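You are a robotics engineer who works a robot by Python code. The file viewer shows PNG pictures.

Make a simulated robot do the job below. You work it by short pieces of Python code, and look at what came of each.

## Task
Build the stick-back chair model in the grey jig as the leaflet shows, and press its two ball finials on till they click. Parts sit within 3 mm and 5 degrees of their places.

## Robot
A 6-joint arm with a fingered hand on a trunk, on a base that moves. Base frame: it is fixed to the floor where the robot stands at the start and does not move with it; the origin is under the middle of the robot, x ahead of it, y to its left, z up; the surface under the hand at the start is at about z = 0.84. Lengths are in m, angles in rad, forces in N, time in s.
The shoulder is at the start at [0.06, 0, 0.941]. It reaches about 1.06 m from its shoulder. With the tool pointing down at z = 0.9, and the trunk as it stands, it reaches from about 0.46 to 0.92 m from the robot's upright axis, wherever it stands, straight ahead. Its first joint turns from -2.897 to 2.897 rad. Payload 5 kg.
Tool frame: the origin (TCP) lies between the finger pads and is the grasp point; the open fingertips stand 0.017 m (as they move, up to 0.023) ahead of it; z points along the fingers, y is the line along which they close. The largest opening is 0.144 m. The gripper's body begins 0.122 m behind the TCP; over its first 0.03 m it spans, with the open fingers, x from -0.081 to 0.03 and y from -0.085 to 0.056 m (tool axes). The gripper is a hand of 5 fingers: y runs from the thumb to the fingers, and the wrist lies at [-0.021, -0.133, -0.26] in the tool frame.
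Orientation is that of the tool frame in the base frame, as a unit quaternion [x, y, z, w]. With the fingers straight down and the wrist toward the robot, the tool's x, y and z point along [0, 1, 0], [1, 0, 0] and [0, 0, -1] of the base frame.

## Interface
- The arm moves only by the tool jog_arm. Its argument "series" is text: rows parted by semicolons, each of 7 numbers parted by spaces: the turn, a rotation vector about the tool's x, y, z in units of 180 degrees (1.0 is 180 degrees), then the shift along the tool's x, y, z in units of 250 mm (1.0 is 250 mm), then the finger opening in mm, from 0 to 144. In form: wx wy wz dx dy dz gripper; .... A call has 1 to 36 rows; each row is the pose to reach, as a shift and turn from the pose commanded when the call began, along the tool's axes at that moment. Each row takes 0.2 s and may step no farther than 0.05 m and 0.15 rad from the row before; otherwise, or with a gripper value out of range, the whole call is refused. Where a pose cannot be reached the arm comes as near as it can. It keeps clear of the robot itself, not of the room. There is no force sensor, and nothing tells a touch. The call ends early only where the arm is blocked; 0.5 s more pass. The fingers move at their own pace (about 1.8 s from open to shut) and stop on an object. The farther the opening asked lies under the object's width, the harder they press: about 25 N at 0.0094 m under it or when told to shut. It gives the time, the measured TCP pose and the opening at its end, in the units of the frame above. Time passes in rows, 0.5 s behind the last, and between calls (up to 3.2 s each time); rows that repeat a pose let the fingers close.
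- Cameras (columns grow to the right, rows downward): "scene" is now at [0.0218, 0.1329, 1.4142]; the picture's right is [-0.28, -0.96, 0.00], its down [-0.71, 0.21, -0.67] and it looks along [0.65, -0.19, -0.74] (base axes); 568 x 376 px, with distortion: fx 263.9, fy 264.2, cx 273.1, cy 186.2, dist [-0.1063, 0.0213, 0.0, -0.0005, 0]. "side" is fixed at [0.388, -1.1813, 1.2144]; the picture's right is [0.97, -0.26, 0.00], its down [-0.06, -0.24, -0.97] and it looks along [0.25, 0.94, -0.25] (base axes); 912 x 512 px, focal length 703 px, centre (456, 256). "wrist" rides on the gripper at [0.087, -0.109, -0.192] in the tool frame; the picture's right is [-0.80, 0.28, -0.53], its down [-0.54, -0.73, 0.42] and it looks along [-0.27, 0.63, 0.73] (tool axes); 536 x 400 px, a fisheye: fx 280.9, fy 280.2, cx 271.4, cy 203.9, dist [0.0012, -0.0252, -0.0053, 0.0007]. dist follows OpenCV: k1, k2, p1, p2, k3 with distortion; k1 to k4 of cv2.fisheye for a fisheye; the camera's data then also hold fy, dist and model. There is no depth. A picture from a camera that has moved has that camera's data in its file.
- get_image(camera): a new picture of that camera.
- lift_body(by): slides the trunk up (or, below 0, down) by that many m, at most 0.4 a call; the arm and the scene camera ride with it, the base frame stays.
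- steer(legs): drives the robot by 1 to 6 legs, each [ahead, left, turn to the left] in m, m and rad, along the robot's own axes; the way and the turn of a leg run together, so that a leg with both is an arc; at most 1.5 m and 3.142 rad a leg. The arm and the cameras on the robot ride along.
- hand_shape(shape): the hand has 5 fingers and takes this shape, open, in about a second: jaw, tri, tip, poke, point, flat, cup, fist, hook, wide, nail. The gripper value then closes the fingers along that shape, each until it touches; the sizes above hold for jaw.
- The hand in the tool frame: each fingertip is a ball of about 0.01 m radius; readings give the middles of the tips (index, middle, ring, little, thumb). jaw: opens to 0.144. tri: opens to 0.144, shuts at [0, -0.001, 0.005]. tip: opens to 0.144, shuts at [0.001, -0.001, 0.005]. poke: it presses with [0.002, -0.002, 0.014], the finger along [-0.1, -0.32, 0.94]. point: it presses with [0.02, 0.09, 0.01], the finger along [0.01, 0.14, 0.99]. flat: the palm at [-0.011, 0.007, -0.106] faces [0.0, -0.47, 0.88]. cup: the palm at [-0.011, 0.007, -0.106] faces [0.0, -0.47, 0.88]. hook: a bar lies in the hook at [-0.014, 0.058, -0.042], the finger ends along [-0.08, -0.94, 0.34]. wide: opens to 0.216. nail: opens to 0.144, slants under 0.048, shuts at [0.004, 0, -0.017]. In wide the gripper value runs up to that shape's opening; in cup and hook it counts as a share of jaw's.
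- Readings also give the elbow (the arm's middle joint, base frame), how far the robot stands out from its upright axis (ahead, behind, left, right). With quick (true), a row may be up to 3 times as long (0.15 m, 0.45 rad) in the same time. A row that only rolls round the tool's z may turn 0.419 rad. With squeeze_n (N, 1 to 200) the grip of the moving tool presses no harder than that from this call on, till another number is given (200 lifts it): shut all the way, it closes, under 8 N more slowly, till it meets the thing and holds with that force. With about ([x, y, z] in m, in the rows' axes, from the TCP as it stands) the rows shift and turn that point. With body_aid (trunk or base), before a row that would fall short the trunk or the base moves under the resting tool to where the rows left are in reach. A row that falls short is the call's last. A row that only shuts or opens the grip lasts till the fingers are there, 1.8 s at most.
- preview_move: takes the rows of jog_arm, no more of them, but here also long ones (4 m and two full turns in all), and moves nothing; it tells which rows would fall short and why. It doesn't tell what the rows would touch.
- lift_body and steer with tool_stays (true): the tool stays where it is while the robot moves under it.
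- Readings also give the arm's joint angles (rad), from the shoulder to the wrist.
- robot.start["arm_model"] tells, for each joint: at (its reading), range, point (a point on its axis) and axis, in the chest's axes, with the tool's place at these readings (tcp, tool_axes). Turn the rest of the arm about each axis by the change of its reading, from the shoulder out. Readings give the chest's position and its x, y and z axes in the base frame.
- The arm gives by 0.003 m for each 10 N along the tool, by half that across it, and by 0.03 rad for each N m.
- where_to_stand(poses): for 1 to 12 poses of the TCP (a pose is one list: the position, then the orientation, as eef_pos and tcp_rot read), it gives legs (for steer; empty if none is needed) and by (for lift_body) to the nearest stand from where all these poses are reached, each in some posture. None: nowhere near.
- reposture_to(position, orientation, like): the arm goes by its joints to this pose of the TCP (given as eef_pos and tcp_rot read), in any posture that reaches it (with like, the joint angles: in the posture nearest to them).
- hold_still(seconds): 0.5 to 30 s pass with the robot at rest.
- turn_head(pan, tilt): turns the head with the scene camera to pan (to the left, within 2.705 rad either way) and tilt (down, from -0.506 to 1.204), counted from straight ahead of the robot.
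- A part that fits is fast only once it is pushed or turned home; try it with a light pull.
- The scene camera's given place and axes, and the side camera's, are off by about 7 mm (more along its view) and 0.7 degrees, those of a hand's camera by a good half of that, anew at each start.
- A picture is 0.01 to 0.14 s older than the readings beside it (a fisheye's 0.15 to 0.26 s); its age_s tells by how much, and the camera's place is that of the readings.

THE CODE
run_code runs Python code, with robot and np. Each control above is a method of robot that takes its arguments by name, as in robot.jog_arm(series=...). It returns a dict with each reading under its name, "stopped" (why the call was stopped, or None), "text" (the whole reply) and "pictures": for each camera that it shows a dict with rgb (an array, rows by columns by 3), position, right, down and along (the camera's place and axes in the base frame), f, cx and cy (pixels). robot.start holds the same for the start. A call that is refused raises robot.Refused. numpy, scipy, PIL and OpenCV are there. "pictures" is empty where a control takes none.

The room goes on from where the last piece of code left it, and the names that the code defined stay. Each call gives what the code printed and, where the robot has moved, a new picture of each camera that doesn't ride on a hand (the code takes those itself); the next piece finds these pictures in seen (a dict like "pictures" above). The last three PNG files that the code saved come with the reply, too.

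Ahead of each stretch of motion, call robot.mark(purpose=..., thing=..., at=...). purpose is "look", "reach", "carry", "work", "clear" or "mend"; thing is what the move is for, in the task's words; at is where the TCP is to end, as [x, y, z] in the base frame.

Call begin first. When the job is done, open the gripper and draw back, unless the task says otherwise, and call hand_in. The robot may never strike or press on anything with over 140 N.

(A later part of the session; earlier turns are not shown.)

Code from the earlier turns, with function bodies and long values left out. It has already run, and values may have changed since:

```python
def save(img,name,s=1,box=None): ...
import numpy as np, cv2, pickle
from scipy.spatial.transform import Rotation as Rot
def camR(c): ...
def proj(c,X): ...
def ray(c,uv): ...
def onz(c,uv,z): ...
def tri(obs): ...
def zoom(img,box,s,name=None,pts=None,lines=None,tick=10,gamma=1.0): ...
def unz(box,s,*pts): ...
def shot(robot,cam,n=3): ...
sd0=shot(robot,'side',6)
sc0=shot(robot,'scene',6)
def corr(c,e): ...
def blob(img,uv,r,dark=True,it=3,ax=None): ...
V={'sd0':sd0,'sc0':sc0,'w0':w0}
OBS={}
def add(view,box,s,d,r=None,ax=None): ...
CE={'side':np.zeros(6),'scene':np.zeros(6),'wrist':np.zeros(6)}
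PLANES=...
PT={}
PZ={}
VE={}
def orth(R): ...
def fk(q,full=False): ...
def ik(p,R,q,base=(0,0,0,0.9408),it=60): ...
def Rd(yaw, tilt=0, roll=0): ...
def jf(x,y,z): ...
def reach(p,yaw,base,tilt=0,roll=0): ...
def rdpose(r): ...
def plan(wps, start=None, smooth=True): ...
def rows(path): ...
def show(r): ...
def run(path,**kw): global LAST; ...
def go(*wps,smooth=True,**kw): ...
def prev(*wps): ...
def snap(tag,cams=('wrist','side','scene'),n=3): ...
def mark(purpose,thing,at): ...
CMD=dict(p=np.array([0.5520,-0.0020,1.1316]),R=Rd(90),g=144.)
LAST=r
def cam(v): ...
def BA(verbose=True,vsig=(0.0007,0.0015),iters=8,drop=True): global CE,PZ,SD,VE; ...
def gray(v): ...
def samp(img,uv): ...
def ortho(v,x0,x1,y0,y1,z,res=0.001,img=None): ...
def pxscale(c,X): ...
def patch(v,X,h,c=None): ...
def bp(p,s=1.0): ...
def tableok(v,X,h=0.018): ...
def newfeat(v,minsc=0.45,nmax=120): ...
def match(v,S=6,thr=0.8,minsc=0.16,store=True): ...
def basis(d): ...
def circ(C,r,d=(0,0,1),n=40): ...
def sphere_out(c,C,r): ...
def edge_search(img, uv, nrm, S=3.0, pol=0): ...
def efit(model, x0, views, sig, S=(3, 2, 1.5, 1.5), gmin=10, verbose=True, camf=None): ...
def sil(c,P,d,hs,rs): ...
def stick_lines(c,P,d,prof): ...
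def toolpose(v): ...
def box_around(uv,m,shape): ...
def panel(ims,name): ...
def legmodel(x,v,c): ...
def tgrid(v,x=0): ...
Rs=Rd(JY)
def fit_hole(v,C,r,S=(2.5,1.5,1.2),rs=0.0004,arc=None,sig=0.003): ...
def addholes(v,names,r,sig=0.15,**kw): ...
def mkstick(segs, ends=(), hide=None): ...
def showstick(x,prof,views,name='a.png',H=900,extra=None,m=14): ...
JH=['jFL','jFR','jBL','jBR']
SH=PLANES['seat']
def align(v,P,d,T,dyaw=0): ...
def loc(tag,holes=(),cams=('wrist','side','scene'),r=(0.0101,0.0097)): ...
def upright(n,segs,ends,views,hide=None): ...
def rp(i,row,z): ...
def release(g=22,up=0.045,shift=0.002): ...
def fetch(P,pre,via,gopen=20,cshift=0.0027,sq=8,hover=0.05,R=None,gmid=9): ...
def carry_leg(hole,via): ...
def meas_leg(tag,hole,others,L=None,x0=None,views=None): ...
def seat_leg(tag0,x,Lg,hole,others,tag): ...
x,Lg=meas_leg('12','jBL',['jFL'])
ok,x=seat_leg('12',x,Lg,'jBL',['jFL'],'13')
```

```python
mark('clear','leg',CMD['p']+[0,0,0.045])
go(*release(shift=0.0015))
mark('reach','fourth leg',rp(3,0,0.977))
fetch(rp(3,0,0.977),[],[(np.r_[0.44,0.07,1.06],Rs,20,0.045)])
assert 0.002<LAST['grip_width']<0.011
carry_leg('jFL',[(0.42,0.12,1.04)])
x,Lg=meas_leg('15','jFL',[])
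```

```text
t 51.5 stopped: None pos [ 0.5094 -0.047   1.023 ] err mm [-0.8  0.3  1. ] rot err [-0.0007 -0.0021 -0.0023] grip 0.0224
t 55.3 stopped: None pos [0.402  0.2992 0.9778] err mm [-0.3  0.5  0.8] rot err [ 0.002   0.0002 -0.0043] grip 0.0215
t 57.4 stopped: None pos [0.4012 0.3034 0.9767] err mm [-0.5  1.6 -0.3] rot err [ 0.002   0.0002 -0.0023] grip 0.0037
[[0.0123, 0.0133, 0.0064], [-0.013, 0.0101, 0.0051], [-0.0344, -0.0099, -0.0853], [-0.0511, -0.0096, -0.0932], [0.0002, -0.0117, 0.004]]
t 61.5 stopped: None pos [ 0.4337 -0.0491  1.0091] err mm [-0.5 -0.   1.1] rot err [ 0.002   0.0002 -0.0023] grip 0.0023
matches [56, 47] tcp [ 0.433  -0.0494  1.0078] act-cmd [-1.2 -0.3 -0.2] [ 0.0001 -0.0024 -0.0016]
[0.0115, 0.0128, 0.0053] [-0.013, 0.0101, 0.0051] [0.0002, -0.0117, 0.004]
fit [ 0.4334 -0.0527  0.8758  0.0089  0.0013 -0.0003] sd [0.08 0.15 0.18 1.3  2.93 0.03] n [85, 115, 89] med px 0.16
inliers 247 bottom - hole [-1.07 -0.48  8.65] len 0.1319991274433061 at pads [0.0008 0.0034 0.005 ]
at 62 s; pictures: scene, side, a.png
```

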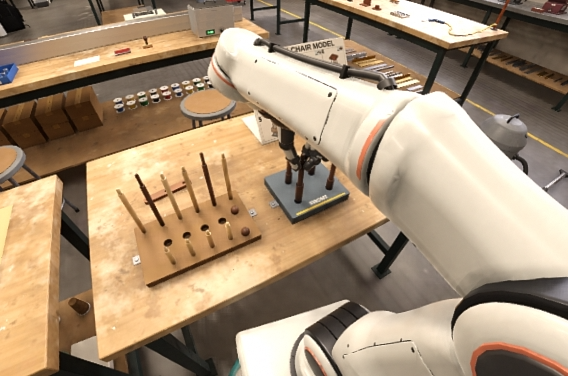

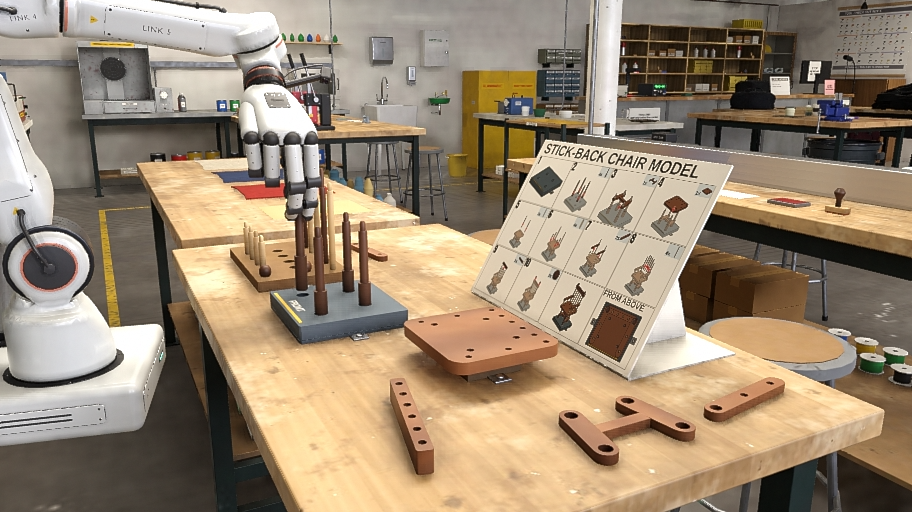

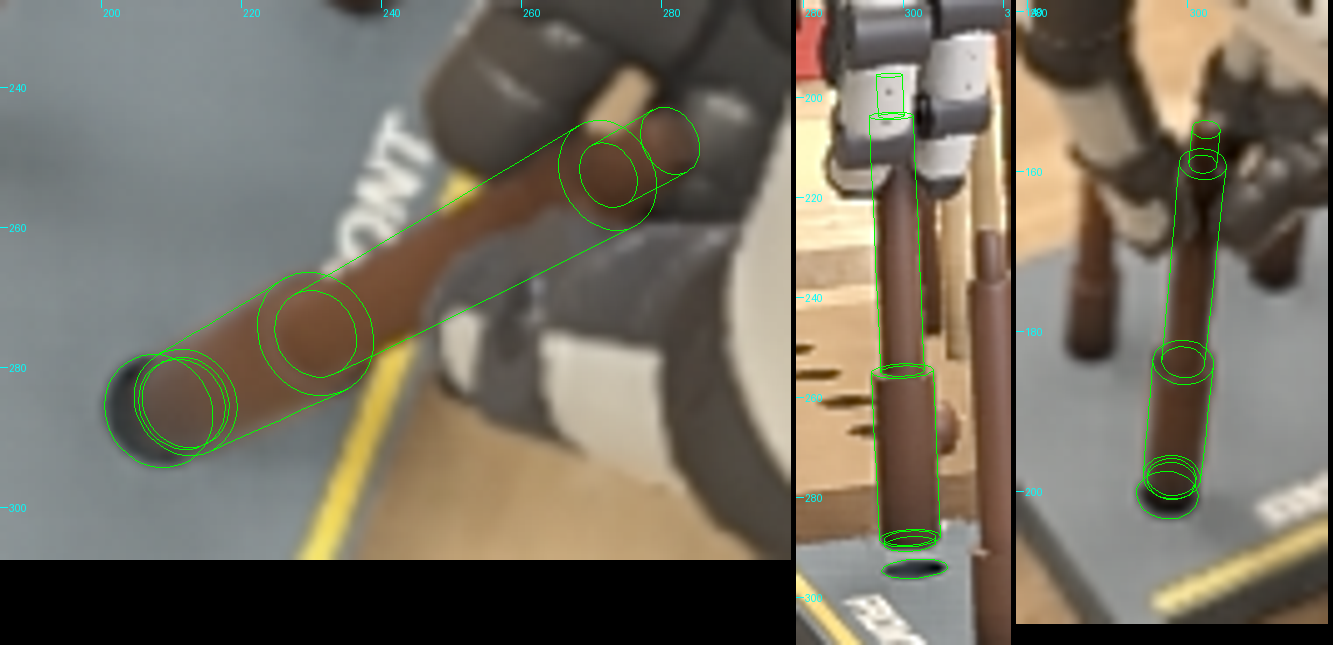

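```python
ok,x=seat_leg('15',x,Lg,'jFL',[],'16')
snap('17',('side',)); zoom(V['sd17']['rgb'],(280,190,400,330),6,'b.png')
```

```text
t 62.4 stopped: None pos [ 0.4343 -0.0498  1.0036] err mm [ 0.2 -1.   1.8] rot err [-0.0045  0.0006 -0.0024] grip 0.0025
matches [55, 47] tcp [ 0.4337 -0.0497  1.0029] act-cmd [-0.4 -0.9  1. ] [-0.0036 -0.0004 -0.0025]
[0.0115, 0.0128, 0.0053] [-0.013, 0.0101, 0.0051] [0.0002, -0.0117, 0.004]
fit [ 0.4341 -0.0512  0.8708  0.0064 -0.0133 -0.0002] sd [0.08 0.18 0.1  1.31 3.29 0.03] n [78, 106, 80] med px 0.15
inliers 231 bottom - hole [-0.32  1.08  3.79] len 0.132007072461644 at pads [0.0006 0.0033 0.005 ]
t 64.1 stopped: None pos [ 0.4343 -0.0504  0.9779] err mm [ 0.  -1.1  2.3] rot err [-0.0041 -0.0034 -0.0024] grip 0.0027
inserted
at 64 s; pictures: scene, side, a.png, b.png
```

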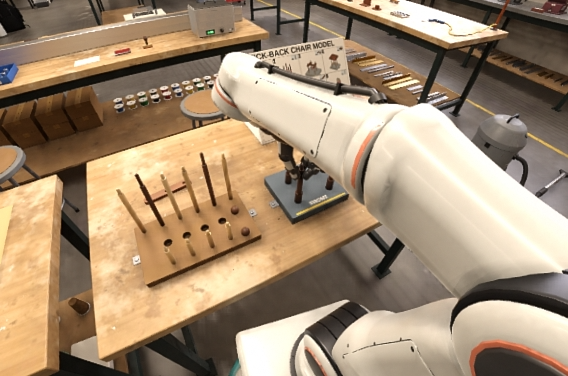

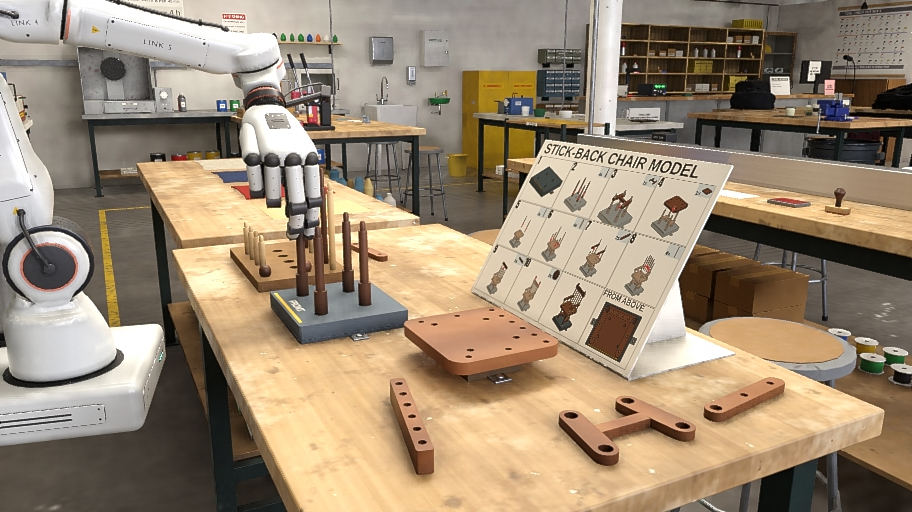

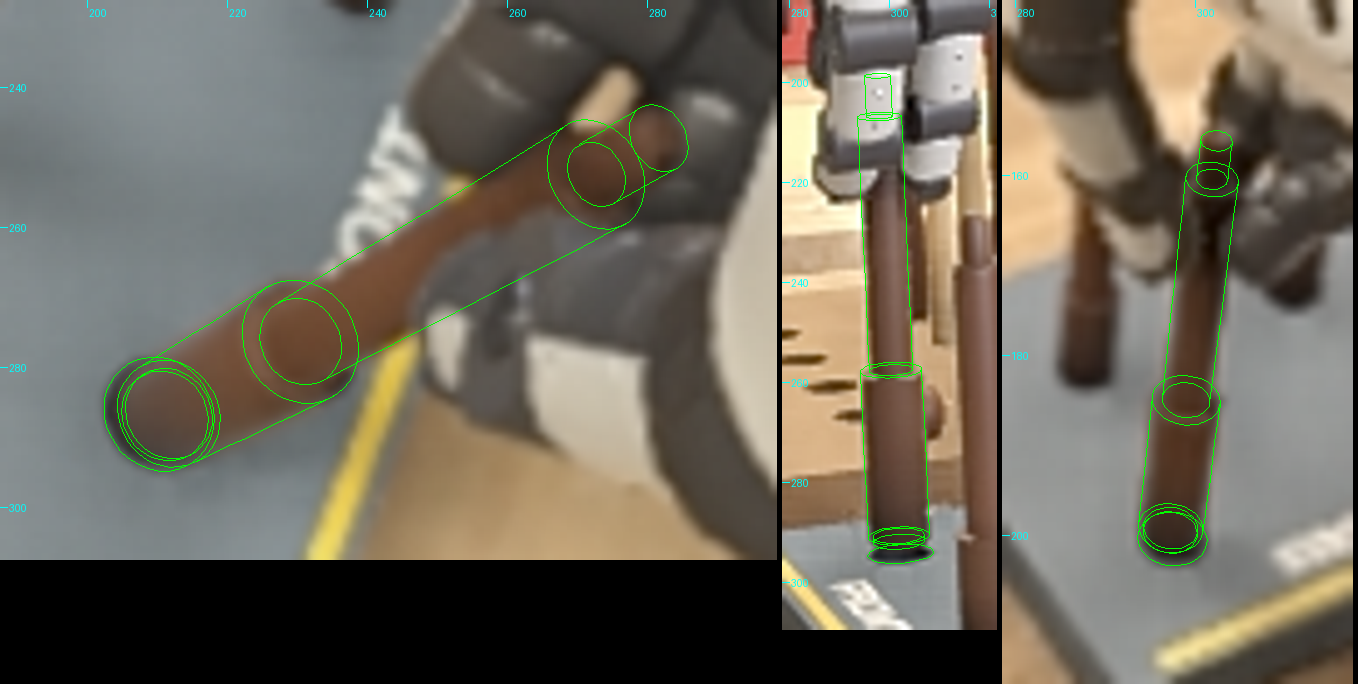

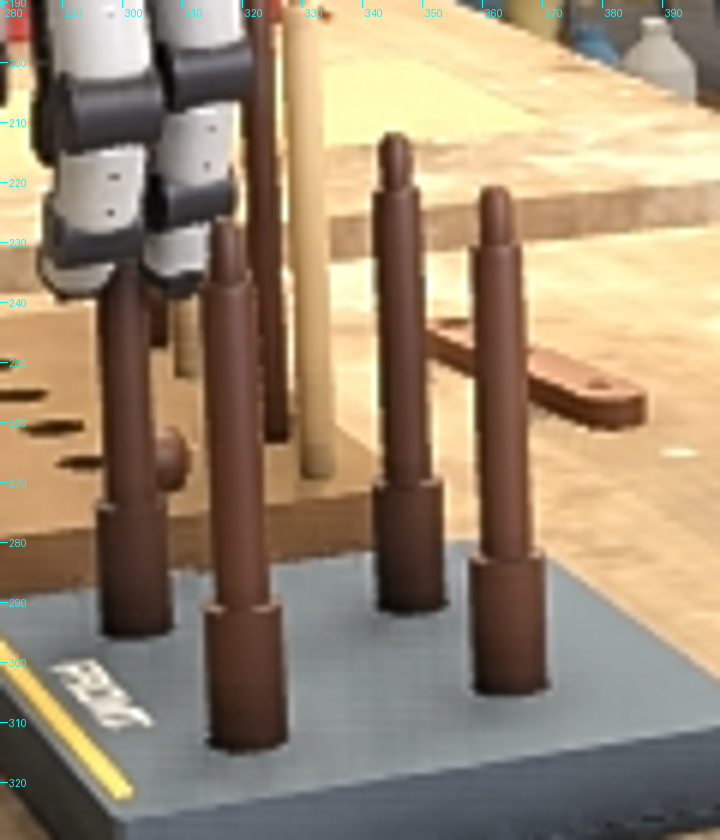

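```python
JC=np.mean([PT[k] for k in JH],0); d=(PT['jFL']-PT['jFR'])+(PT['jBL']-PT['jBR']); JY=np.degrees(np.arctan2(d[1],d[0]))-90; print(JC,JY)
HC=np.mean([PT[k] for k in ['h1','h2','h3','h4']],0); d=(PT['h1']+PT['h3']-PT['h2']-PT['h4']); HY=np.degrees(np.arctan2(d[1],d[0])); print(HC,HY)
QN=np.array(LAST['joint angles'])
def track(poses,base,q=None,n=8):
    q=(QN if q is None else q).copy(); out=[]; p0,y0=poses[0][:2]; t0=poses[0][2:] or (0,0)
    for w in poses[1:]:
        p,y=w[:2]; t=w[2:] or (0,0); me=0; ms=1
        for s in np.linspace(0,1,n+1)[1:]:
            q,e,sv=ik(p0+(np.array(p)-p0)*s,Rd(y0+(y-y0)*s,t0[0]+(t[0]-t0[0])*s,t0[1]+(t[1]-t0[1])*s),q,base); me=max(me,e); ms=min(ms,sv)
        out.append((q.copy(),me,ms)); p0,y0,t0=np.array(p),y,t
    return out
def pt(o):
    for q,e,s in o: print('   ',np.round(q,2),'err %.4f sv %.3f'%(e,s))
for base in [(0,0,0,.941),(0,0,0,1.02),(0.05,-0.2,0,.941),(0.05,-0.2,0,1.0),(0.05,-0.3,0,.941)]:
  for pick,place in [(HY-90,JY-90),(HY+90,JY+90)]:
    print(base,round(pick),round(place))
    pt(track([(CMD['p'],JY),(HC+[0,0,.15],pick),(HC,pick),(HC+[0,0,.2],pick),(np.r_[JC[:2],1.03],place),(np.r_[JC[:2],0.94],place)],base))
```

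```text
[ 0.4814 -0.0956  0.8671] 11.836432124548125
[ 0.7439 -0.5538  0.8513] 102.4539149976497
(0, 0, 0, 0.941) 12 -78
    [ 0.59  0.99  0.    0.33 -0.86  1.54  0.32] err 0.0551 sv 0.008
    [ 0.59  1.17  0.    0.33 -0.85  1.38  0.45] err 0.0491 sv 0.018
    [ 0.59  0.94  0.    0.33 -0.86  1.58  0.29] err 0.0726 sv 0.018
    [-0.37  2.06  0.    0.03 -2.5   2.18 -3.  ] err 0.7814 sv 0.008
    [-0.84  2.06  0.    0.03 -2.35  2.26 -3.  ] err 0.8057 sv 0.019
(0, 0, 0, 0.941) 192 102
    [ 0.78  1.06  0.    0.33 -0.2   2.39 -2.94] err 0.2565 sv 0.017
    [ 0.77  1.21  0.    0.33 -0.23  2.29 -2.94] err 0.2521 sv 0.017
    [ 0.78  1.01  0.    0.33 -0.19  2.42 -2.94] err 0.2685 sv 0.017
    [ 0.45 -0.35  0.    2.01  0.13  1.17 -1.13] err 0.1964 sv 0.016
    [ 0.45 -0.32  0.    2.2   0.29  0.93 -1.2 ] err 0.0000 sv 0.088
(0, 0, 0, 1.02) 12 -78
    [ 0.59  1.18  0.    0.17 -0.88  1.54  0.32] err 0.0325 sv 0.026
    [ 0.59  1.34  0.    0.21 -0.85  1.34  0.48] err 0.0281 sv 0.000
    [ 0.59  1.14  0.    0.12 -0.89  1.62  0.26] err 0.0468 sv 0.010
    [ 0.09  0.3   0.    1.5  -1.22  2.56  1.8 ] err 0.3352 sv 0.009
    [ 0.09  0.36  0.    1.65 -0.95  2.19  2.1 ] err 0.0000 sv 0.071
(0, 0, 0, 1.02) 192 102
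    [ 0.78  1.04  0.    0.48 -0.21  2.2  -2.95] err 0.2247 sv 0.002
    [ 0.77  1.2   0.    0.48 -0.21  2.06 -2.96] err 0.2211 sv 0.002
    [ 0.78  0.99  0.    0.48 -0.21  2.23 -2.95] err 0.2350 sv 0.002
    [ 0.45 -0.33  0.    2.18  0.27  0.96 -1.18] err 0.1594 sv 0.002
    [ 0.45 -0.24  0.    2.34  0.5   0.72 -1.33] err 0.0000 sv 0.074
(0.05, -0.2, 0, 0.941) 12 -78
    [ 0.37  0.55  0.    1.03 -0.98  1.46  0.66] err 0.0000 sv 0.071
    [ 0.37  0.59  0.    1.33 -0.97  1.11  1.01] err 0.0000 sv 0.075
    [ 0.37  0.58  0.    0.85 -1.02  1.61  0.52] err 0.0000 sv 0.057
    [-1.03  2.06  0.    0.03 -2.42  2.42 -3.  ] err 0.7985 sv 0.018
    [-1.65  2.06  0.    0.03 -2.47  2.38 -3.  ] err 0.9375 sv 0.019
(0.05, -0.2, 0, 0.941) 192 102
    [ 0.63  1.17  0.    0.03 -0.49  2.82 -3.  ] err 0.1458 sv 0.012
    [ 0.62  1.34  0.    0.03 -0.54  2.73 -3.  ] err 0.1419 sv 0.012
    [ 0.64  1.12  0.    0.03 -0.46  2.83 -3.  ] err 0.1575 sv 0.012
    [-0.23 -0.57  0.    2.16 -0.3   1.06 -0.26] err 0.0823 sv 0.005
    [-0.23 -0.56  0.    2.38 -0.23  0.79 -0.18] err 0.0000 sv 0.062
(0.05, -0.2, 0, 1.0) 12 -78
    [ 0.37  0.54  0.    1.18 -0.96  1.3   0.8 ] err 0.0000 sv 0.081
    [ 0.37  0.64  0.    1.39 -0.99  1.    1.14] err 0.0000 sv 0.083
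    [ 0.37  0.54  0.    1.05 -0.98  1.43  0.69] err 0.0000 sv 0.073
    [-0.3   0.21  0.    1.57 -1.06  2.67  2.12] err 0.0000 sv 0.054
    [-0.3   0.27  0.    1.73 -0.75  2.25  2.42] err 0.0000 sv 0.067
(0.05, -0.2, 0, 1.0) 192 102
    [ 0.63  1.24  0.    0.03 -0.52  2.79 -3.  ] err 0.1339 sv 0.000
    [ 0.62  1.41  0.    0.03 -0.53  2.66 -3.  ] err 0.1305 sv 0.012
    [ 0.63  1.18  0.    0.03 -0.49  2.81 -3.  ] err 0.1439 sv 0.012
    [-0.23 -0.57  0.    2.31 -0.25  0.89 -0.2 ] err 0.0724 sv 0.006
    [-0.23 -0.51  0.    2.49 -0.18  0.6  -0.12] err 0.0000 sv 0.050
(0.05, -0.3, 0, 0.941) 12 -78
    [ 0.21  0.44  0.    1.18 -1.05  1.51  0.81] err 0.0000 sv 0.081
    [ 0.21  0.5   0.    1.46 -1.03  1.18  1.16] err 0.0000 sv 0.084
    [ 0.21  0.46  0.    1.03 -1.09  1.65  0.68] err 0.0000 sv 0.070
    [-1.31  2.06  0.    0.03 -2.47  2.38 -3.  ] err 0.8280 sv 0.018
    [-1.65  2.06  0.    0.03 -2.5   2.44 -3.  ] err 0.8799 sv 0.019
(0.05, -0.3, 0, 0.941) 192 102
    [ 0.52  1.11  0.    0.12 -0.57  2.86 -3.  ] err 0.1020 sv 0.018
    [ 0.51  1.34  0.    0.03 -0.67  2.86 -3.  ] err 0.0983 sv 0.009
    [ 0.53  1.06  0.    0.1  -0.51  2.86 -3.  ] err 0.1151 sv 0.011
    [-0.57 -0.46  0.    2.09 -0.56  1.07  0.17] err 0.1634 sv 0.001
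    [-0.57 -0.43  0.    2.29 -0.55  0.81  0.34] err 0.0000 sv 0.072
at 64 s; pictures: none, as the robot has not moved
```

```python
c=cam('sc0')
print('foot',onz(c,(379,272),0.0))
print('base corners',[np.round(onz(c,uv,z),3) for uv in [(237,335),(348,300)] for z in (0.3,)])
print('base side',tri([(cam('sd0'),(161,325)),(c,(237,335))]))
zoom(sc0['rgb'],(130,190,440,376),4,'a.png',tick=20,gamma=0.6)
zoom(sd0['rgb'],(0,220,300,512),4,'b.png',tick=20,gamma=0.6)
SC=np.mean([PT[k] for k in ['sFL','sFR','sBL','sBR']],0); print(SC)
A1=PT['a1M'];A2=PT['a2M'];CR=(PT['c1']+PT['c6'])/2
for base in [(0.04,-0.2,0,1.02),(0.04,-0.2,0,1.1)]:
    print(base)
    for nm,ps in {'H':[(HC+[0,0,.15],12.4),(HC,12.4),(HC+[0,0,.2],12.4),(np.r_[JC[:2],1.03],-78),(np.r_[JC[:2],0.94],-78)],
      'seat':[(SC+[0,0,.1],11.8),(SC,11.8),(np.r_[JC[:2],1.04],11.8)],
      'po2':[(rp(3,1,1.1),11.8),(rp(3,1,.99),11.8),(rp(4,1,1.0),11.8),(rp(4,1,1.2),11.8),(jf(.06,.07,1.2),11.8),(jf(.06,-.07,1.2),11.8)],
      'st':[(rp(3,-1,.9),11.8),(rp(0,-1,.9),11.8),(rp(-1,-1,.87),11.8)],
      'a1':[(A1+[0,0,.2],109),(A1,109),(A1+[0,0,.35],109),(jf(0,.07,1.21),11.8)],
      'crest':[(CR+[0,0,.2],88),(CR,88),(CR+[0,0,.35],88),(jf(.06,0,1.24),101.8)]}.items():
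        print(' ',nm); pt(track([(CMD['p'],JY)]+ps,base))
```

```text
foot [ 0.4564 -0.6251  0.    ]
base corners [array([0.288, 0.206, 0.3  ]), array([ 0.29 , -0.271,  0.3  ])]
base side (array([0.1782, 0.1792, 0.7555]), [array([-1.31,  0.5 ]), array([-0.46, -1.  ])])
[ 0.6446 -0.3368  0.8853]
(0.04, -0.2, 0, 1.02)
  H
    [ 0.37  0.58  0.    1.17 -0.96  1.28  0.84] err 0.0000 sv 0.080
    [ 0.37  0.69  0.    1.36 -1.    0.99  1.16] err 0.0000 sv 0.082
    [ 0.37  0.58  0.    1.05 -0.97  1.4   0.72] err 0.0000 sv 0.073
    [-0.29  0.24  0.    1.58 -0.99  2.57  2.19] err 0.0000 sv 0.064
    [-0.29  0.31  0.    1.72 -0.72  2.19  2.45] err 0.0000 sv 0.074
  seat
    [ 0.02  0.18  0.    1.77 -1.08  1.34  1.26] err 0.0000 sv 0.113
    [ 0.02  0.29  0.    1.89 -1.1   1.13  1.51] err 0.0000 sv 0.112
    [-0.61 -0.11  0.    1.96 -1.21  1.92  1.44] err 0.0000 sv 0.116
  po2
    [-1.44  2.06  0.    0.03 -2.59  2.41 -3.  ] err 0.7298 sv 0.019
    [-1.55  2.06  0.    0.03 -2.23  2.17 -3.  ] err 0.6867 sv 0.019
    [-1.57  2.06  0.    0.03 -2.25  2.2  -3.  ] err 0.6355 sv 0.019
    [-1.57  2.06  0.    0.03 -2.24  2.15 -3.  ] err 0.7506 sv 0.019
    [-1.34  2.06  0.    0.03 -2.22  2.06 -3.  ] err 0.8440 sv 0.019
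    [-1.    2.06  0.    0.03 -2.19  2.02 -3.  ] err 0.8472 sv 0.019
  st
    [-1.26  0.66  0.    1.29 -1.08  2.2   1.88] err 0.0000 sv 0.075
    [-1.13  0.33  0.    1.79 -0.98  1.9   1.99] err 0.0000 sv 0.081
    [-1.07  0.28  0.    1.94 -0.94  1.74  2.06] err 0.0000 sv 0.112
  a1
    [-0.87  0.37  0.    1.36 -0.69  1.03  0.44] err 0.0000 sv 0.091
    [-0.87  0.53  0.    1.63 -0.83  0.59  0.91] err 0.0000 sv 0.066
    [-0.87  0.44  0.    0.88 -0.76  1.49  0.12] err 0.0000 sv 0.061
    [-0.75 -0.01  0.    1.44 -1.73  2.68  0.81] err 0.0000 sv 0.054
  crest
    [ 0.83 -0.06  0.    1.85  0.25  1.11 -1.33] err 0.0000 sv 0.069
    [ 0.83  0.14  0.    2.14  0.75  0.66 -1.68] err 0.0000 sv 0.074
    [ 0.83 -0.04  0.    1.46  0.03  1.51 -1.27] err 0.0000 sv 0.083
    [-0.22 -0.3   0.    1.65 -0.39  1.36 -0.37] err 0.0000 sv 0.106
(0.04, -0.2, 0, 1.1)
  H
    [ 0.37  0.62  0.    1.3  -0.97  1.11  1.01] err 0.0000 sv 0.087
    [ 0.37  0.8   0.    1.39 -1.06  0.87  1.33] err 0.0000 sv 0.082
    [ 0.37  0.59  0.    1.22 -0.96  1.21  0.9 ] err 0.0000 sv 0.084
    [-0.29  0.3   0.    1.7  -0.74  2.23  2.42] err 0.0000 sv 0.092
    [-0.29  0.41  0.    1.79 -0.58  1.93  2.58] err 0.0000 sv 0.101
  seat
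    [ 0.02  0.26  0.    1.87 -1.09  1.17  1.45] err 0.0000 sv 0.113
    [ 0.02  0.42  0.    1.94 -1.16  0.99  1.72] err 0.0000 sv 0.103
    [-0.61 -0.04  0.    2.09 -1.11  1.69  1.65] err 0.0000 sv 0.109
  po2
    [-1.23  2.06  0.    0.03 -2.08  1.74 -3.  ] err 0.6323 sv 0.019
    [-1.55  2.06  0.    0.03 -2.25  2.21 -3.  ] err 0.6878 sv 0.019
    [-1.57  2.06  0.    0.03 -2.25  2.22 -3.  ] err 0.6012 sv 0.019
    [-1.57  2.06  0.    0.03 -2.24  2.17 -3.  ] err 0.6993 sv 0.019
    [-1.34  2.06  0.    0.03 -2.22  2.06 -3.  ] err 0.7964 sv 0.019
    [-0.99  2.06  0.    0.03 -2.19  2.02 -3.  ] err 0.7993 sv 0.019
  st
    [-1.26  0.75  0.    1.35 -0.95  1.98  2.05] err 0.0000 sv 0.084
    [-1.13  0.45  0.    1.84 -0.89  1.68  2.15] err 0.0000 sv 0.089
    [-1.07  0.42  0.    1.98 -0.87  1.53  2.22] err 0.0000 sv 0.116
  a1
    [-0.87  0.41  0.    1.5  -0.71  0.84  0.6 ] err 0.0000 sv 0.089
    [-0.87  0.65  0.    1.66 -1.02  0.47  1.19] err 0.0000 sv 0.051
    [-0.87  0.38  0.    1.18 -0.7   1.22  0.3 ] err 0.0000 sv 0.059
    [-0.75 -0.04  0.    1.67 -1.42  2.33  1.2 ] err 0.0000 sv 0.089
  crest
    [ 0.83 -0.01  0.    2.    0.41  0.91 -1.42] err 0.0000 sv 0.053
    [ 0.83  0.3   0.    2.18  1.08  0.55 -2.  ] err 0.0000 sv 0.059
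    [ 0.83 -0.07  0.    1.69  0.14  1.29 -1.29] err 0.0000 sv 0.066
    [-0.22 -0.36  0.    1.89 -0.31  1.13 -0.29] err 0.0000 sv 0.093
at 64 s; pictures: a.png, b.png
```

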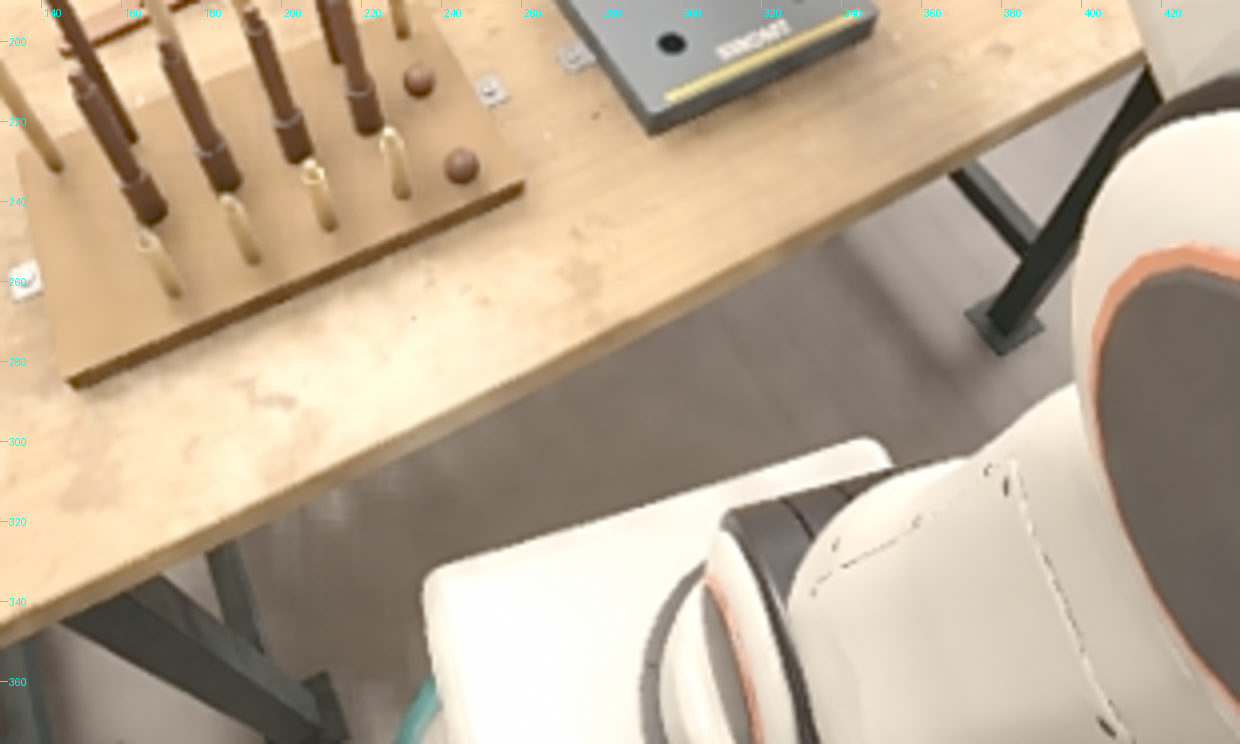

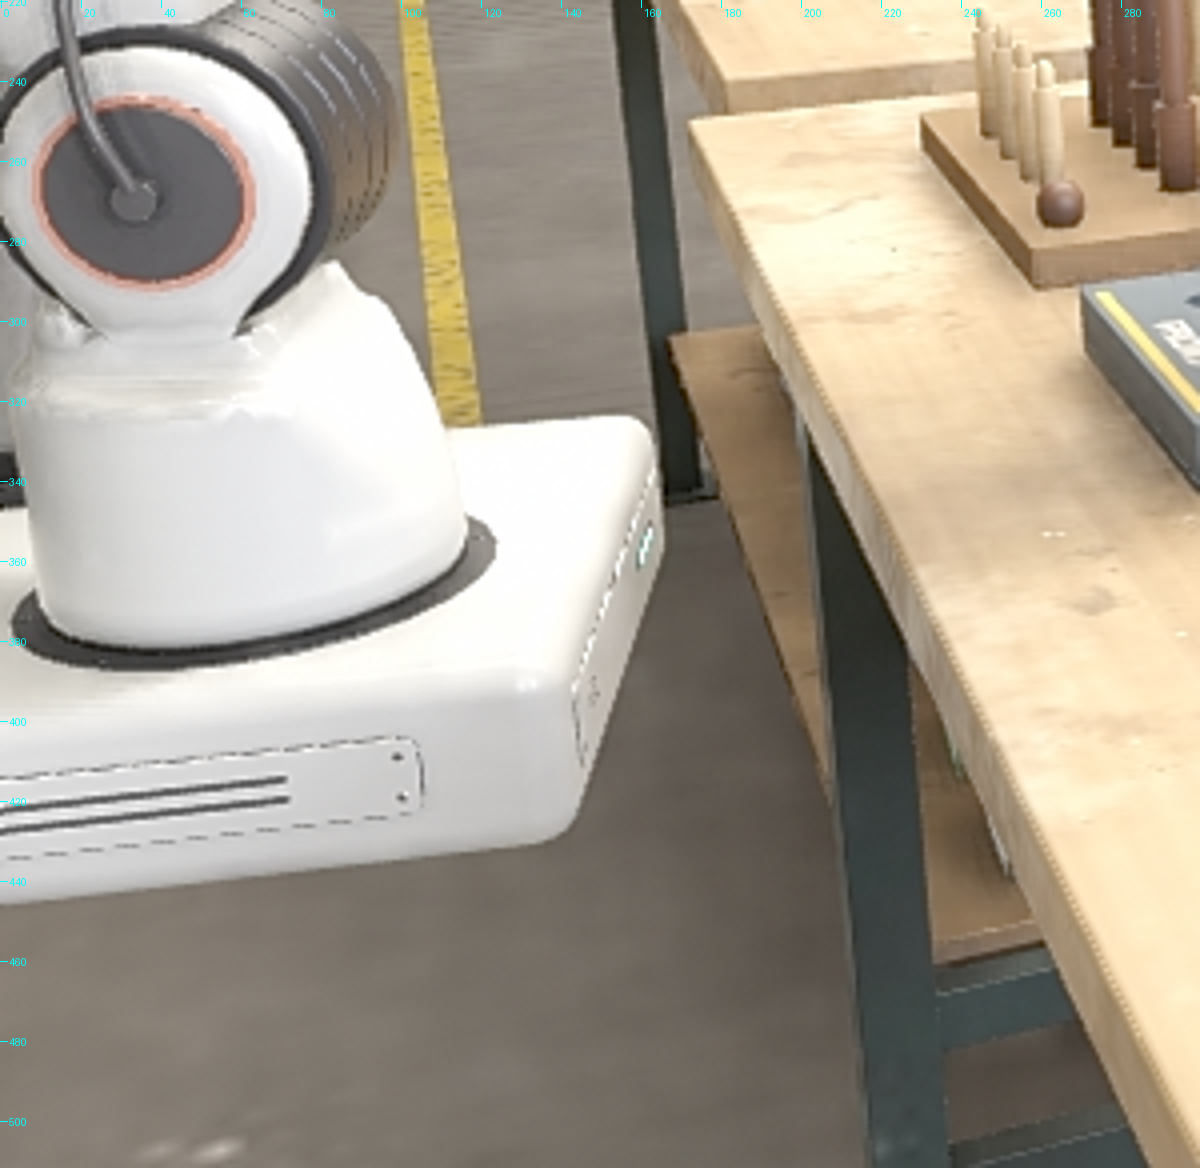

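```python
Y1=JY+90
SEQ={'H':[(HC+[0,0,.15],12.4),(HC,12.4),(HC+[0,0,.2],12.4),(np.r_[JC[:2],1.03],-78),(np.r_[JC[:2],0.94],-78)],
 'seat':[(SC+[0,0,.1],11.8),(SC,11.8),(np.r_[JC[:2],1.05],11.8)],
 'po/sp':[(rp(3,1,1.1),Y1),(rp(4,1,.99),Y1),(rp(-1,1,1.0),Y1),(jf(.06,.07,1.2),Y1),(jf(.06,-.07,1.2),Y1)],
 'st':[(rp(3,-1,.97),11.8),(rp(3,-1,.9),11.8),(rp(0,-1,.9),11.8),(jf(-.05,.07,1.1),11.8),(jf(0,-.07,1.1),11.8)],
 'ball':[(rp(-1,-1,.97),11.8),(rp(-1,-1,.87),11.8),(jf(.06,.07,1.23),11.8)],
 'ball2':[(rp(-1,-1,.97),Y1),(rp(-1,-1,.87),Y1),(jf(.06,.07,1.23),Y1)],
 'a1':[(A1+[0,0,.2],109),(A1,109),(A1+[0,0,.3],109),(jf(0,.07,1.21),11.8),(jf(0,.07,1.06),11.8)],
 'a1R':[(A1+[0,0,.2],109),(A1,109),(A1+[0,0,.3],109),(jf(0,-.07,1.21),11.8),(jf(0,-.07,1.06),11.8)],
 'a2':[(A2+[.03,.012,.07],21),(A2+[.03,.012,0],21)],
 'a2L':[(jf(-.035,.07,1.21),101),(jf(-.035,.07,1.21),191.8),(jf(-.035,.07,1.06),191.8)],
 'a2R':[(jf(-.035,-.07,1.21),101),(jf(-.035,-.07,1.21),191.8),(jf(-.035,-.07,1.06),191.8)],
 'crest':[(CR+[0,0,.2],88),(CR,88),(CR+[0,0,.35],88),(jf(.06,0,1.24),101.8)]}
for s in [0.15,0.2,0.25,0.3,0.35,0.4,0.45]:
  for z in [1.02,1.09]:
    base=(0.205*s,-0.979*s,0,z); o={}
    for nm,ps in SEQ.items():
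        t=track([(CMD['p'],JY)]+ps,base,n=5); e=max(a[1] for a in t); o[nm]='X' if e>1e-3 else '%.0f'%(1000*min(a[2] for a in t))
    print(s,z,' '.join('%s:%s'%kv for kv in o.items()))
```

```text
0.15 1.02 H:59 seat:107 po/sp:77 st:79 ball:58 ball2:X a1:57 a1R:57 a2:X a2L:84 a2R:X crest:69
0.15 1.09 H:72 seat:99 po/sp:61 st:91 ball:86 ball2:X a1:43 a1R:43 a2:X a2L:77 a2R:71 crest:53
0.2 1.02 H:67 seat:111 po/sp:85 st:61 ball:41 ball2:69 a1:56 a1R:65 a2:X a2L:88 a2R:78 crest:70
0.2 1.09 H:82 seat:104 po/sp:70 st:77 ball:76 ball2:X a1:52 a1R:52 a2:X a2L:80 a2R:74 crest:56
0.25 1.02 H:63 seat:115 po/sp:91 st:37 ball:X ball2:78 a1:33 a1R:64 a2:X a2L:89 a2R:84 crest:67
0.25 1.09 H:86 seat:109 po/sp:78 st:57 ball:63 ball2:63 a1:60 a1R:60 a2:X a2L:81 a2R:76 crest:54
0.3 1.02 H:59 seat:109 po/sp:79 st:X ball:X ball2:86 a1:X a1R:43 a2:X a2L:94 a2R:84 crest:59
0.3 1.09 H:88 seat:113 po/sp:86 st:28 ball:47 ball2:71 a1:63 a1R:67 a2:X a2L:85 a2R:77 crest:46
0.35 1.02 H:54 seat:100 po/sp:61 st:X ball:X ball2:93 a1:X a1R:X a2:13 a2L:100 a2R:88 crest:50
0.35 1.09 H:85 seat:113 po/sp:74 st:X ball:X ball2:79 a1:45 a1R:45 a2:36 a2L:89 a2R:80 crest:38
0.4 1.02 H:47 seat:90 po/sp:23 st:X ball:X ball2:98 a1:X a1R:X a2:36 a2L:104 a2R:90 crest:X
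0.4 1.09 H:80 seat:105 po/sp:48 st:X ball:X ball2:85 a1:X a1R:X a2:48 a2L:92 a2R:81 crest:X
0.45 1.02 H:39 seat:78 po/sp:X st:X ball:X ball2:92 a1:X a1R:X a2:45 a2L:93 a2R:95 crest:X
0.45 1.09 H:75 seat:95 po/sp:X st:X ball:X ball2:91 a1:X a1R:X a2:55 a2L:97 a2R:86 crest:X
at 64 s; pictures: none, as the robot has not moved
```

```python
mark('clear','leg',CMD['p']+[0,0,0.045])
go(*release(g=24,shift=0.002))
snap('18',('side',))
mark('reach','stretcher',HC+[0,0,0.004])
b0=np.array(LAST['chest position']); 
r=robot.lift_body(by=0.13); print(r['stopped'],r['eef_pos'],r['chest position'])
r=robot.steer(legs=[[0.041,-0.196,0]]); print(r['text']); LAST=r
```

```text
t 67.5 stopped: None pos [ 0.4338 -0.0518  1.0224] err mm [-0.9 -0.5  1.8] rot err [-0.0023 -0.0012 -0.0023] grip 0.0227
None [0.4343, -0.0506, 1.1526] [-0.0002, 0.0005, 1.0712]
time: 71.3
eef_pos: [0.4754, -0.2516, 1.1519]
tcp_rot: [0.995, 0.1, 0.005, 0.001]
grip_width: 0.0227
shape: tri
fingertips: [[0.0131, 0.0215, 0.0064], [-0.0118, 0.0219, 0.0058], [-0.0353, -0.0102, -0.0778], [-0.0508, -0.0097, -0.0879], [-0.0003, -0.0226, 0.0045]]
joint angles: [-0.225, -0.333, 0.0, 2.014, -1.215, 1.801, 1.1]
elbow: [0.0247, -0.2168, 1.4195]
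trunk travel left (down, up): [-0.48, 0.11]
robot x, y, heading: [0.0425, -0.2014, -0.0]
stands out: [0.511, 0.319, 0.319, 0.319]
chest position: [0.0406, -0.1988, 1.0704]
chest axes: [[1.0, 0.0, -0.0001], [0.0, 1.0, -0.0009], [0.0001, 0.0009, 1.0]]
head pan, tilt: [-0.281, 0.834]
at 71 s; pictures: scene, side
```

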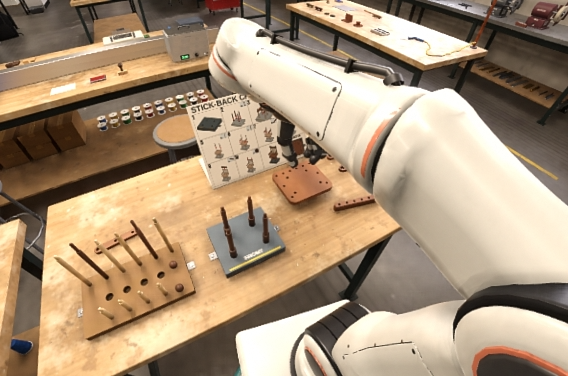

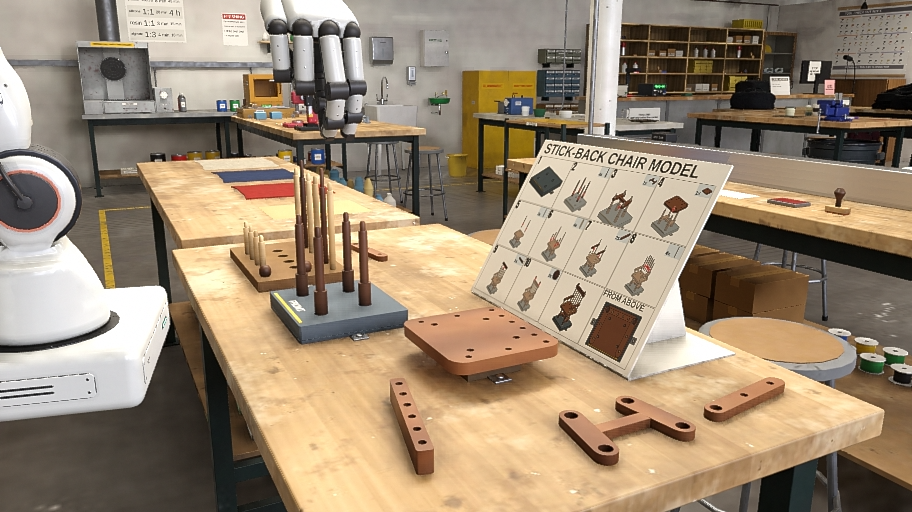

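```python
CMD['p']=CMD['p']+[0.0405,-0.2,0.13]
p,R=loc('19'); print(newfeat('w19',0.35)); 
for v in ['w0','w1','w4','sd0','sc0','sc19']: match(v)
BA(False); print(VE['w19'],VE['sc19'],CE,PZ); p,R=toolpose('w19'); print(p-CMD['p'],Rot.from_matrix(R@CMD['R'].T).as_rotvec())
zoom(V['w19']['rgb'],(0,0,400,400),3,'a.png',tick=50,pts=[proj(cam('w19'),PT[n]) for n in PT if n[0] not in 'T'])
```

```text
matches [38, 82] tcp [ 0.4757 -0.2528  1.1509] act-cmd [ 0.5 -1.5  0.3] [-0.0037 -0.0009 -0.0028]
44
[ 0.0001 -0.0007  0.0012 -0.0012  0.001  -0.0007] [-0.0003 -0.0001  0.0001 -0.      0.0001 -0.0004] {'side': array([-0.0006,  0.0007,  0.0063,  0.001 ,  0.0035, -0.0012]), 'scene': array([-0.0032,  0.0024, -0.0135,  0.0084, -0.0011, -0.0001]), 'wrist': array([ 0.0015,  0.0028, -0.001 ,  0.0042,  0.0017, -0.0045])} {'jig': np.float64(0.8676109231152331), 'seat': np.float64(0.8855684125486238), 'crest': np.float64(0.8659496845817177), 'H': np.float64(0.8515003287227516), 'arm': np.float64(0.8511946273795565), 'table': np.float64(0.8398997118283374), 'rack': np.float64(0.8589298627591293)}
[ 0.0006 -0.0019 -0.0001] [-0.0022 -0.0002 -0.0029]
at 71 s; pictures: a.png
```

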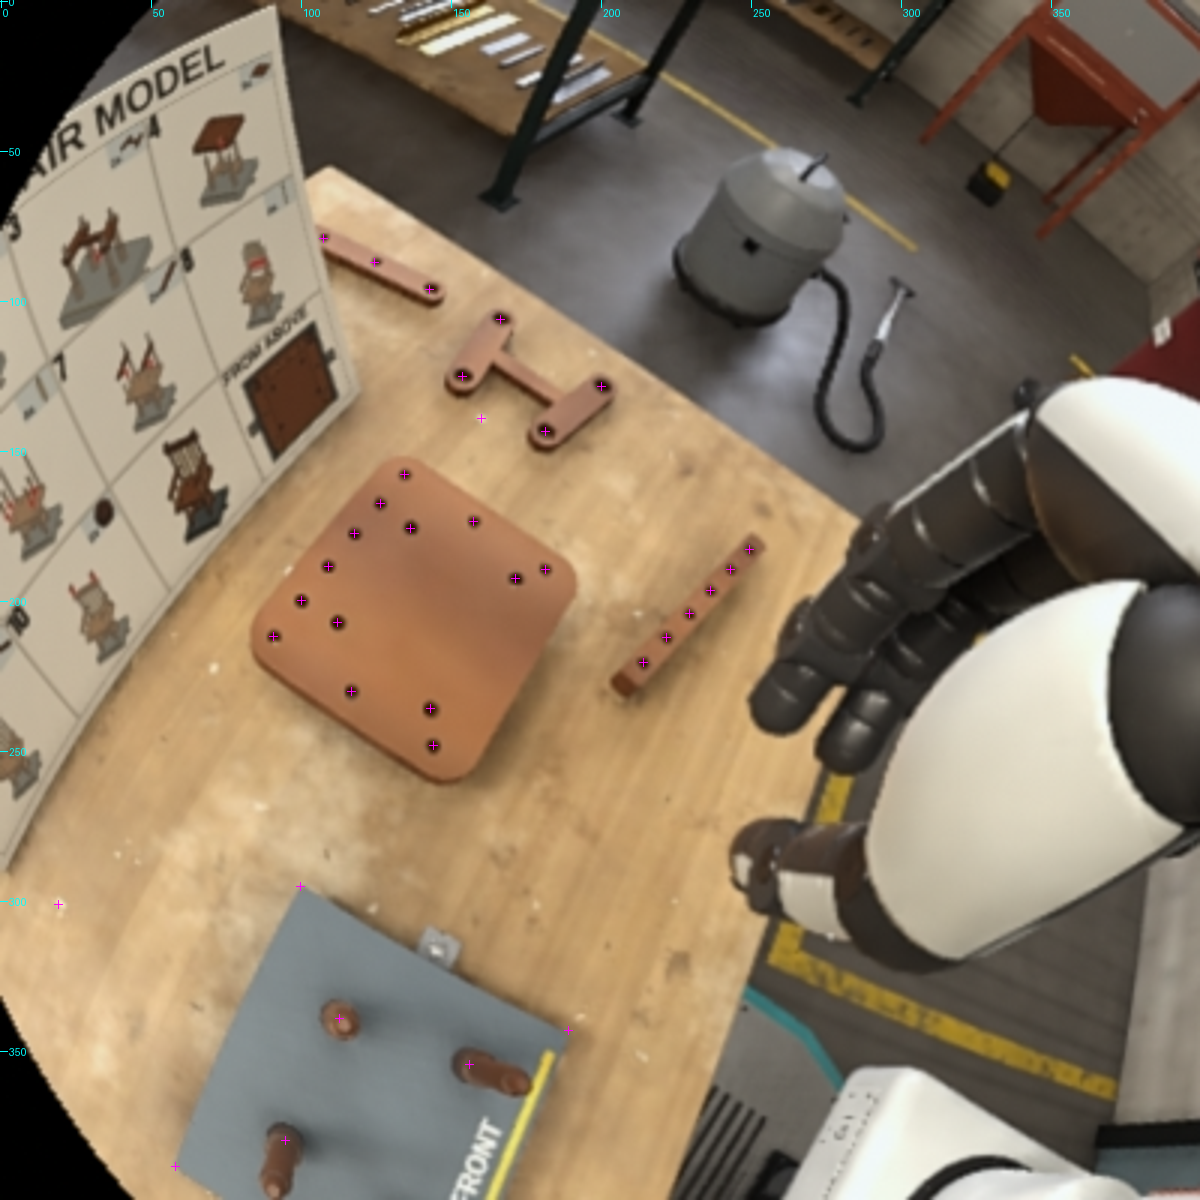

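```python
CMD['p']=CMD['p']+[0.0008,-0.0014,0]; CMD['R']=Rot.from_euler('z',-0.001).as_matrix()@CMD['R']
def blobs(v,names,r,sig=0.15):
    for n in names:
        c=cam(v); s=pxscale(c,PT[n]).mean(); uv=blob(V[v]['rgb'],proj(c,PT[n]),r*1000*s+1.0)
        if np.linalg.norm(uv-proj(c,PT[n]))<1.5: OBS[(v,n)]=(uv,sig)
        else: print('miss',v,n)
blobs('w19',SH,0.0045); blobs('w19',PLANES['crest'],0.0042,0.2); blobs('w19',PLANES['H'],0.007,0.2); blobs('sc19',SH,0.0042,0.25)
BA(False)
HN=['h1','h2','h3','h4']
HC=np.mean([PT[k] for k in HN],0); d=(PT['h1']+PT['h3']-PT['h2']-PT['h4']); HY=np.degrees(np.arctan2(d[1],d[0])); print(HC,HY)
Rh=Rd(HY-90)
prev((np.r_[HC[:2]-[0.02,-0.02],0.98],Rh,36,0.045),(np.r_[HC[:2],0.895],Rh,36,0.025))
mark('reach','stretcher',np.r_[HC[:2],0.855])
go((np.r_[HC[:2]-[0.02,-0.02],0.98],Rh,36,0.045),(np.r_[HC[:2],0.895],Rh,36,0.025))
p,R=loc('20',cams=('wrist','side')); print(newfeat('w20')); 
for v in ['w19','w4','sd0','w0']: match(v)
BA(False)
zoom(V['w20']['rgb'],(0,0,400,400),3,'a.png',tick=50,pts=[proj(cam('w20'),PT[n]) for n in PT if n[0] not in 'T'])
zoom(V['sd20']['rgb'],(540,330,720,480),7,'b.png')
```

```text
miss sc19 sS3
miss sc19 sP_R
[ 0.7436 -0.5538  0.8517] 102.25068948164719
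16 every row is in reach
fingertips at the last pose, as now bent (base frame): [[0.76, -0.573, 0.892], [0.736, -0.579, 0.892], [0.706, -0.552, 0.976], [0.691, -0.554, 0.986], [0.738, -0.532, 0.894]]
t 75.5 stopped: None pos [ 0.7417 -0.5544  0.8969] err mm [-1.9 -0.6  1.9] rot err [-0.0022  0.0018 -0.0033] grip 0.0337
matches [1] tcp [ 0.7419 -0.555   0.8962] act-cmd [-1.7 -1.2  1.2] [-0.0042  0.0002 -0.0033]
25
at 75 s; pictures: scene, side, a.png, b.png
```

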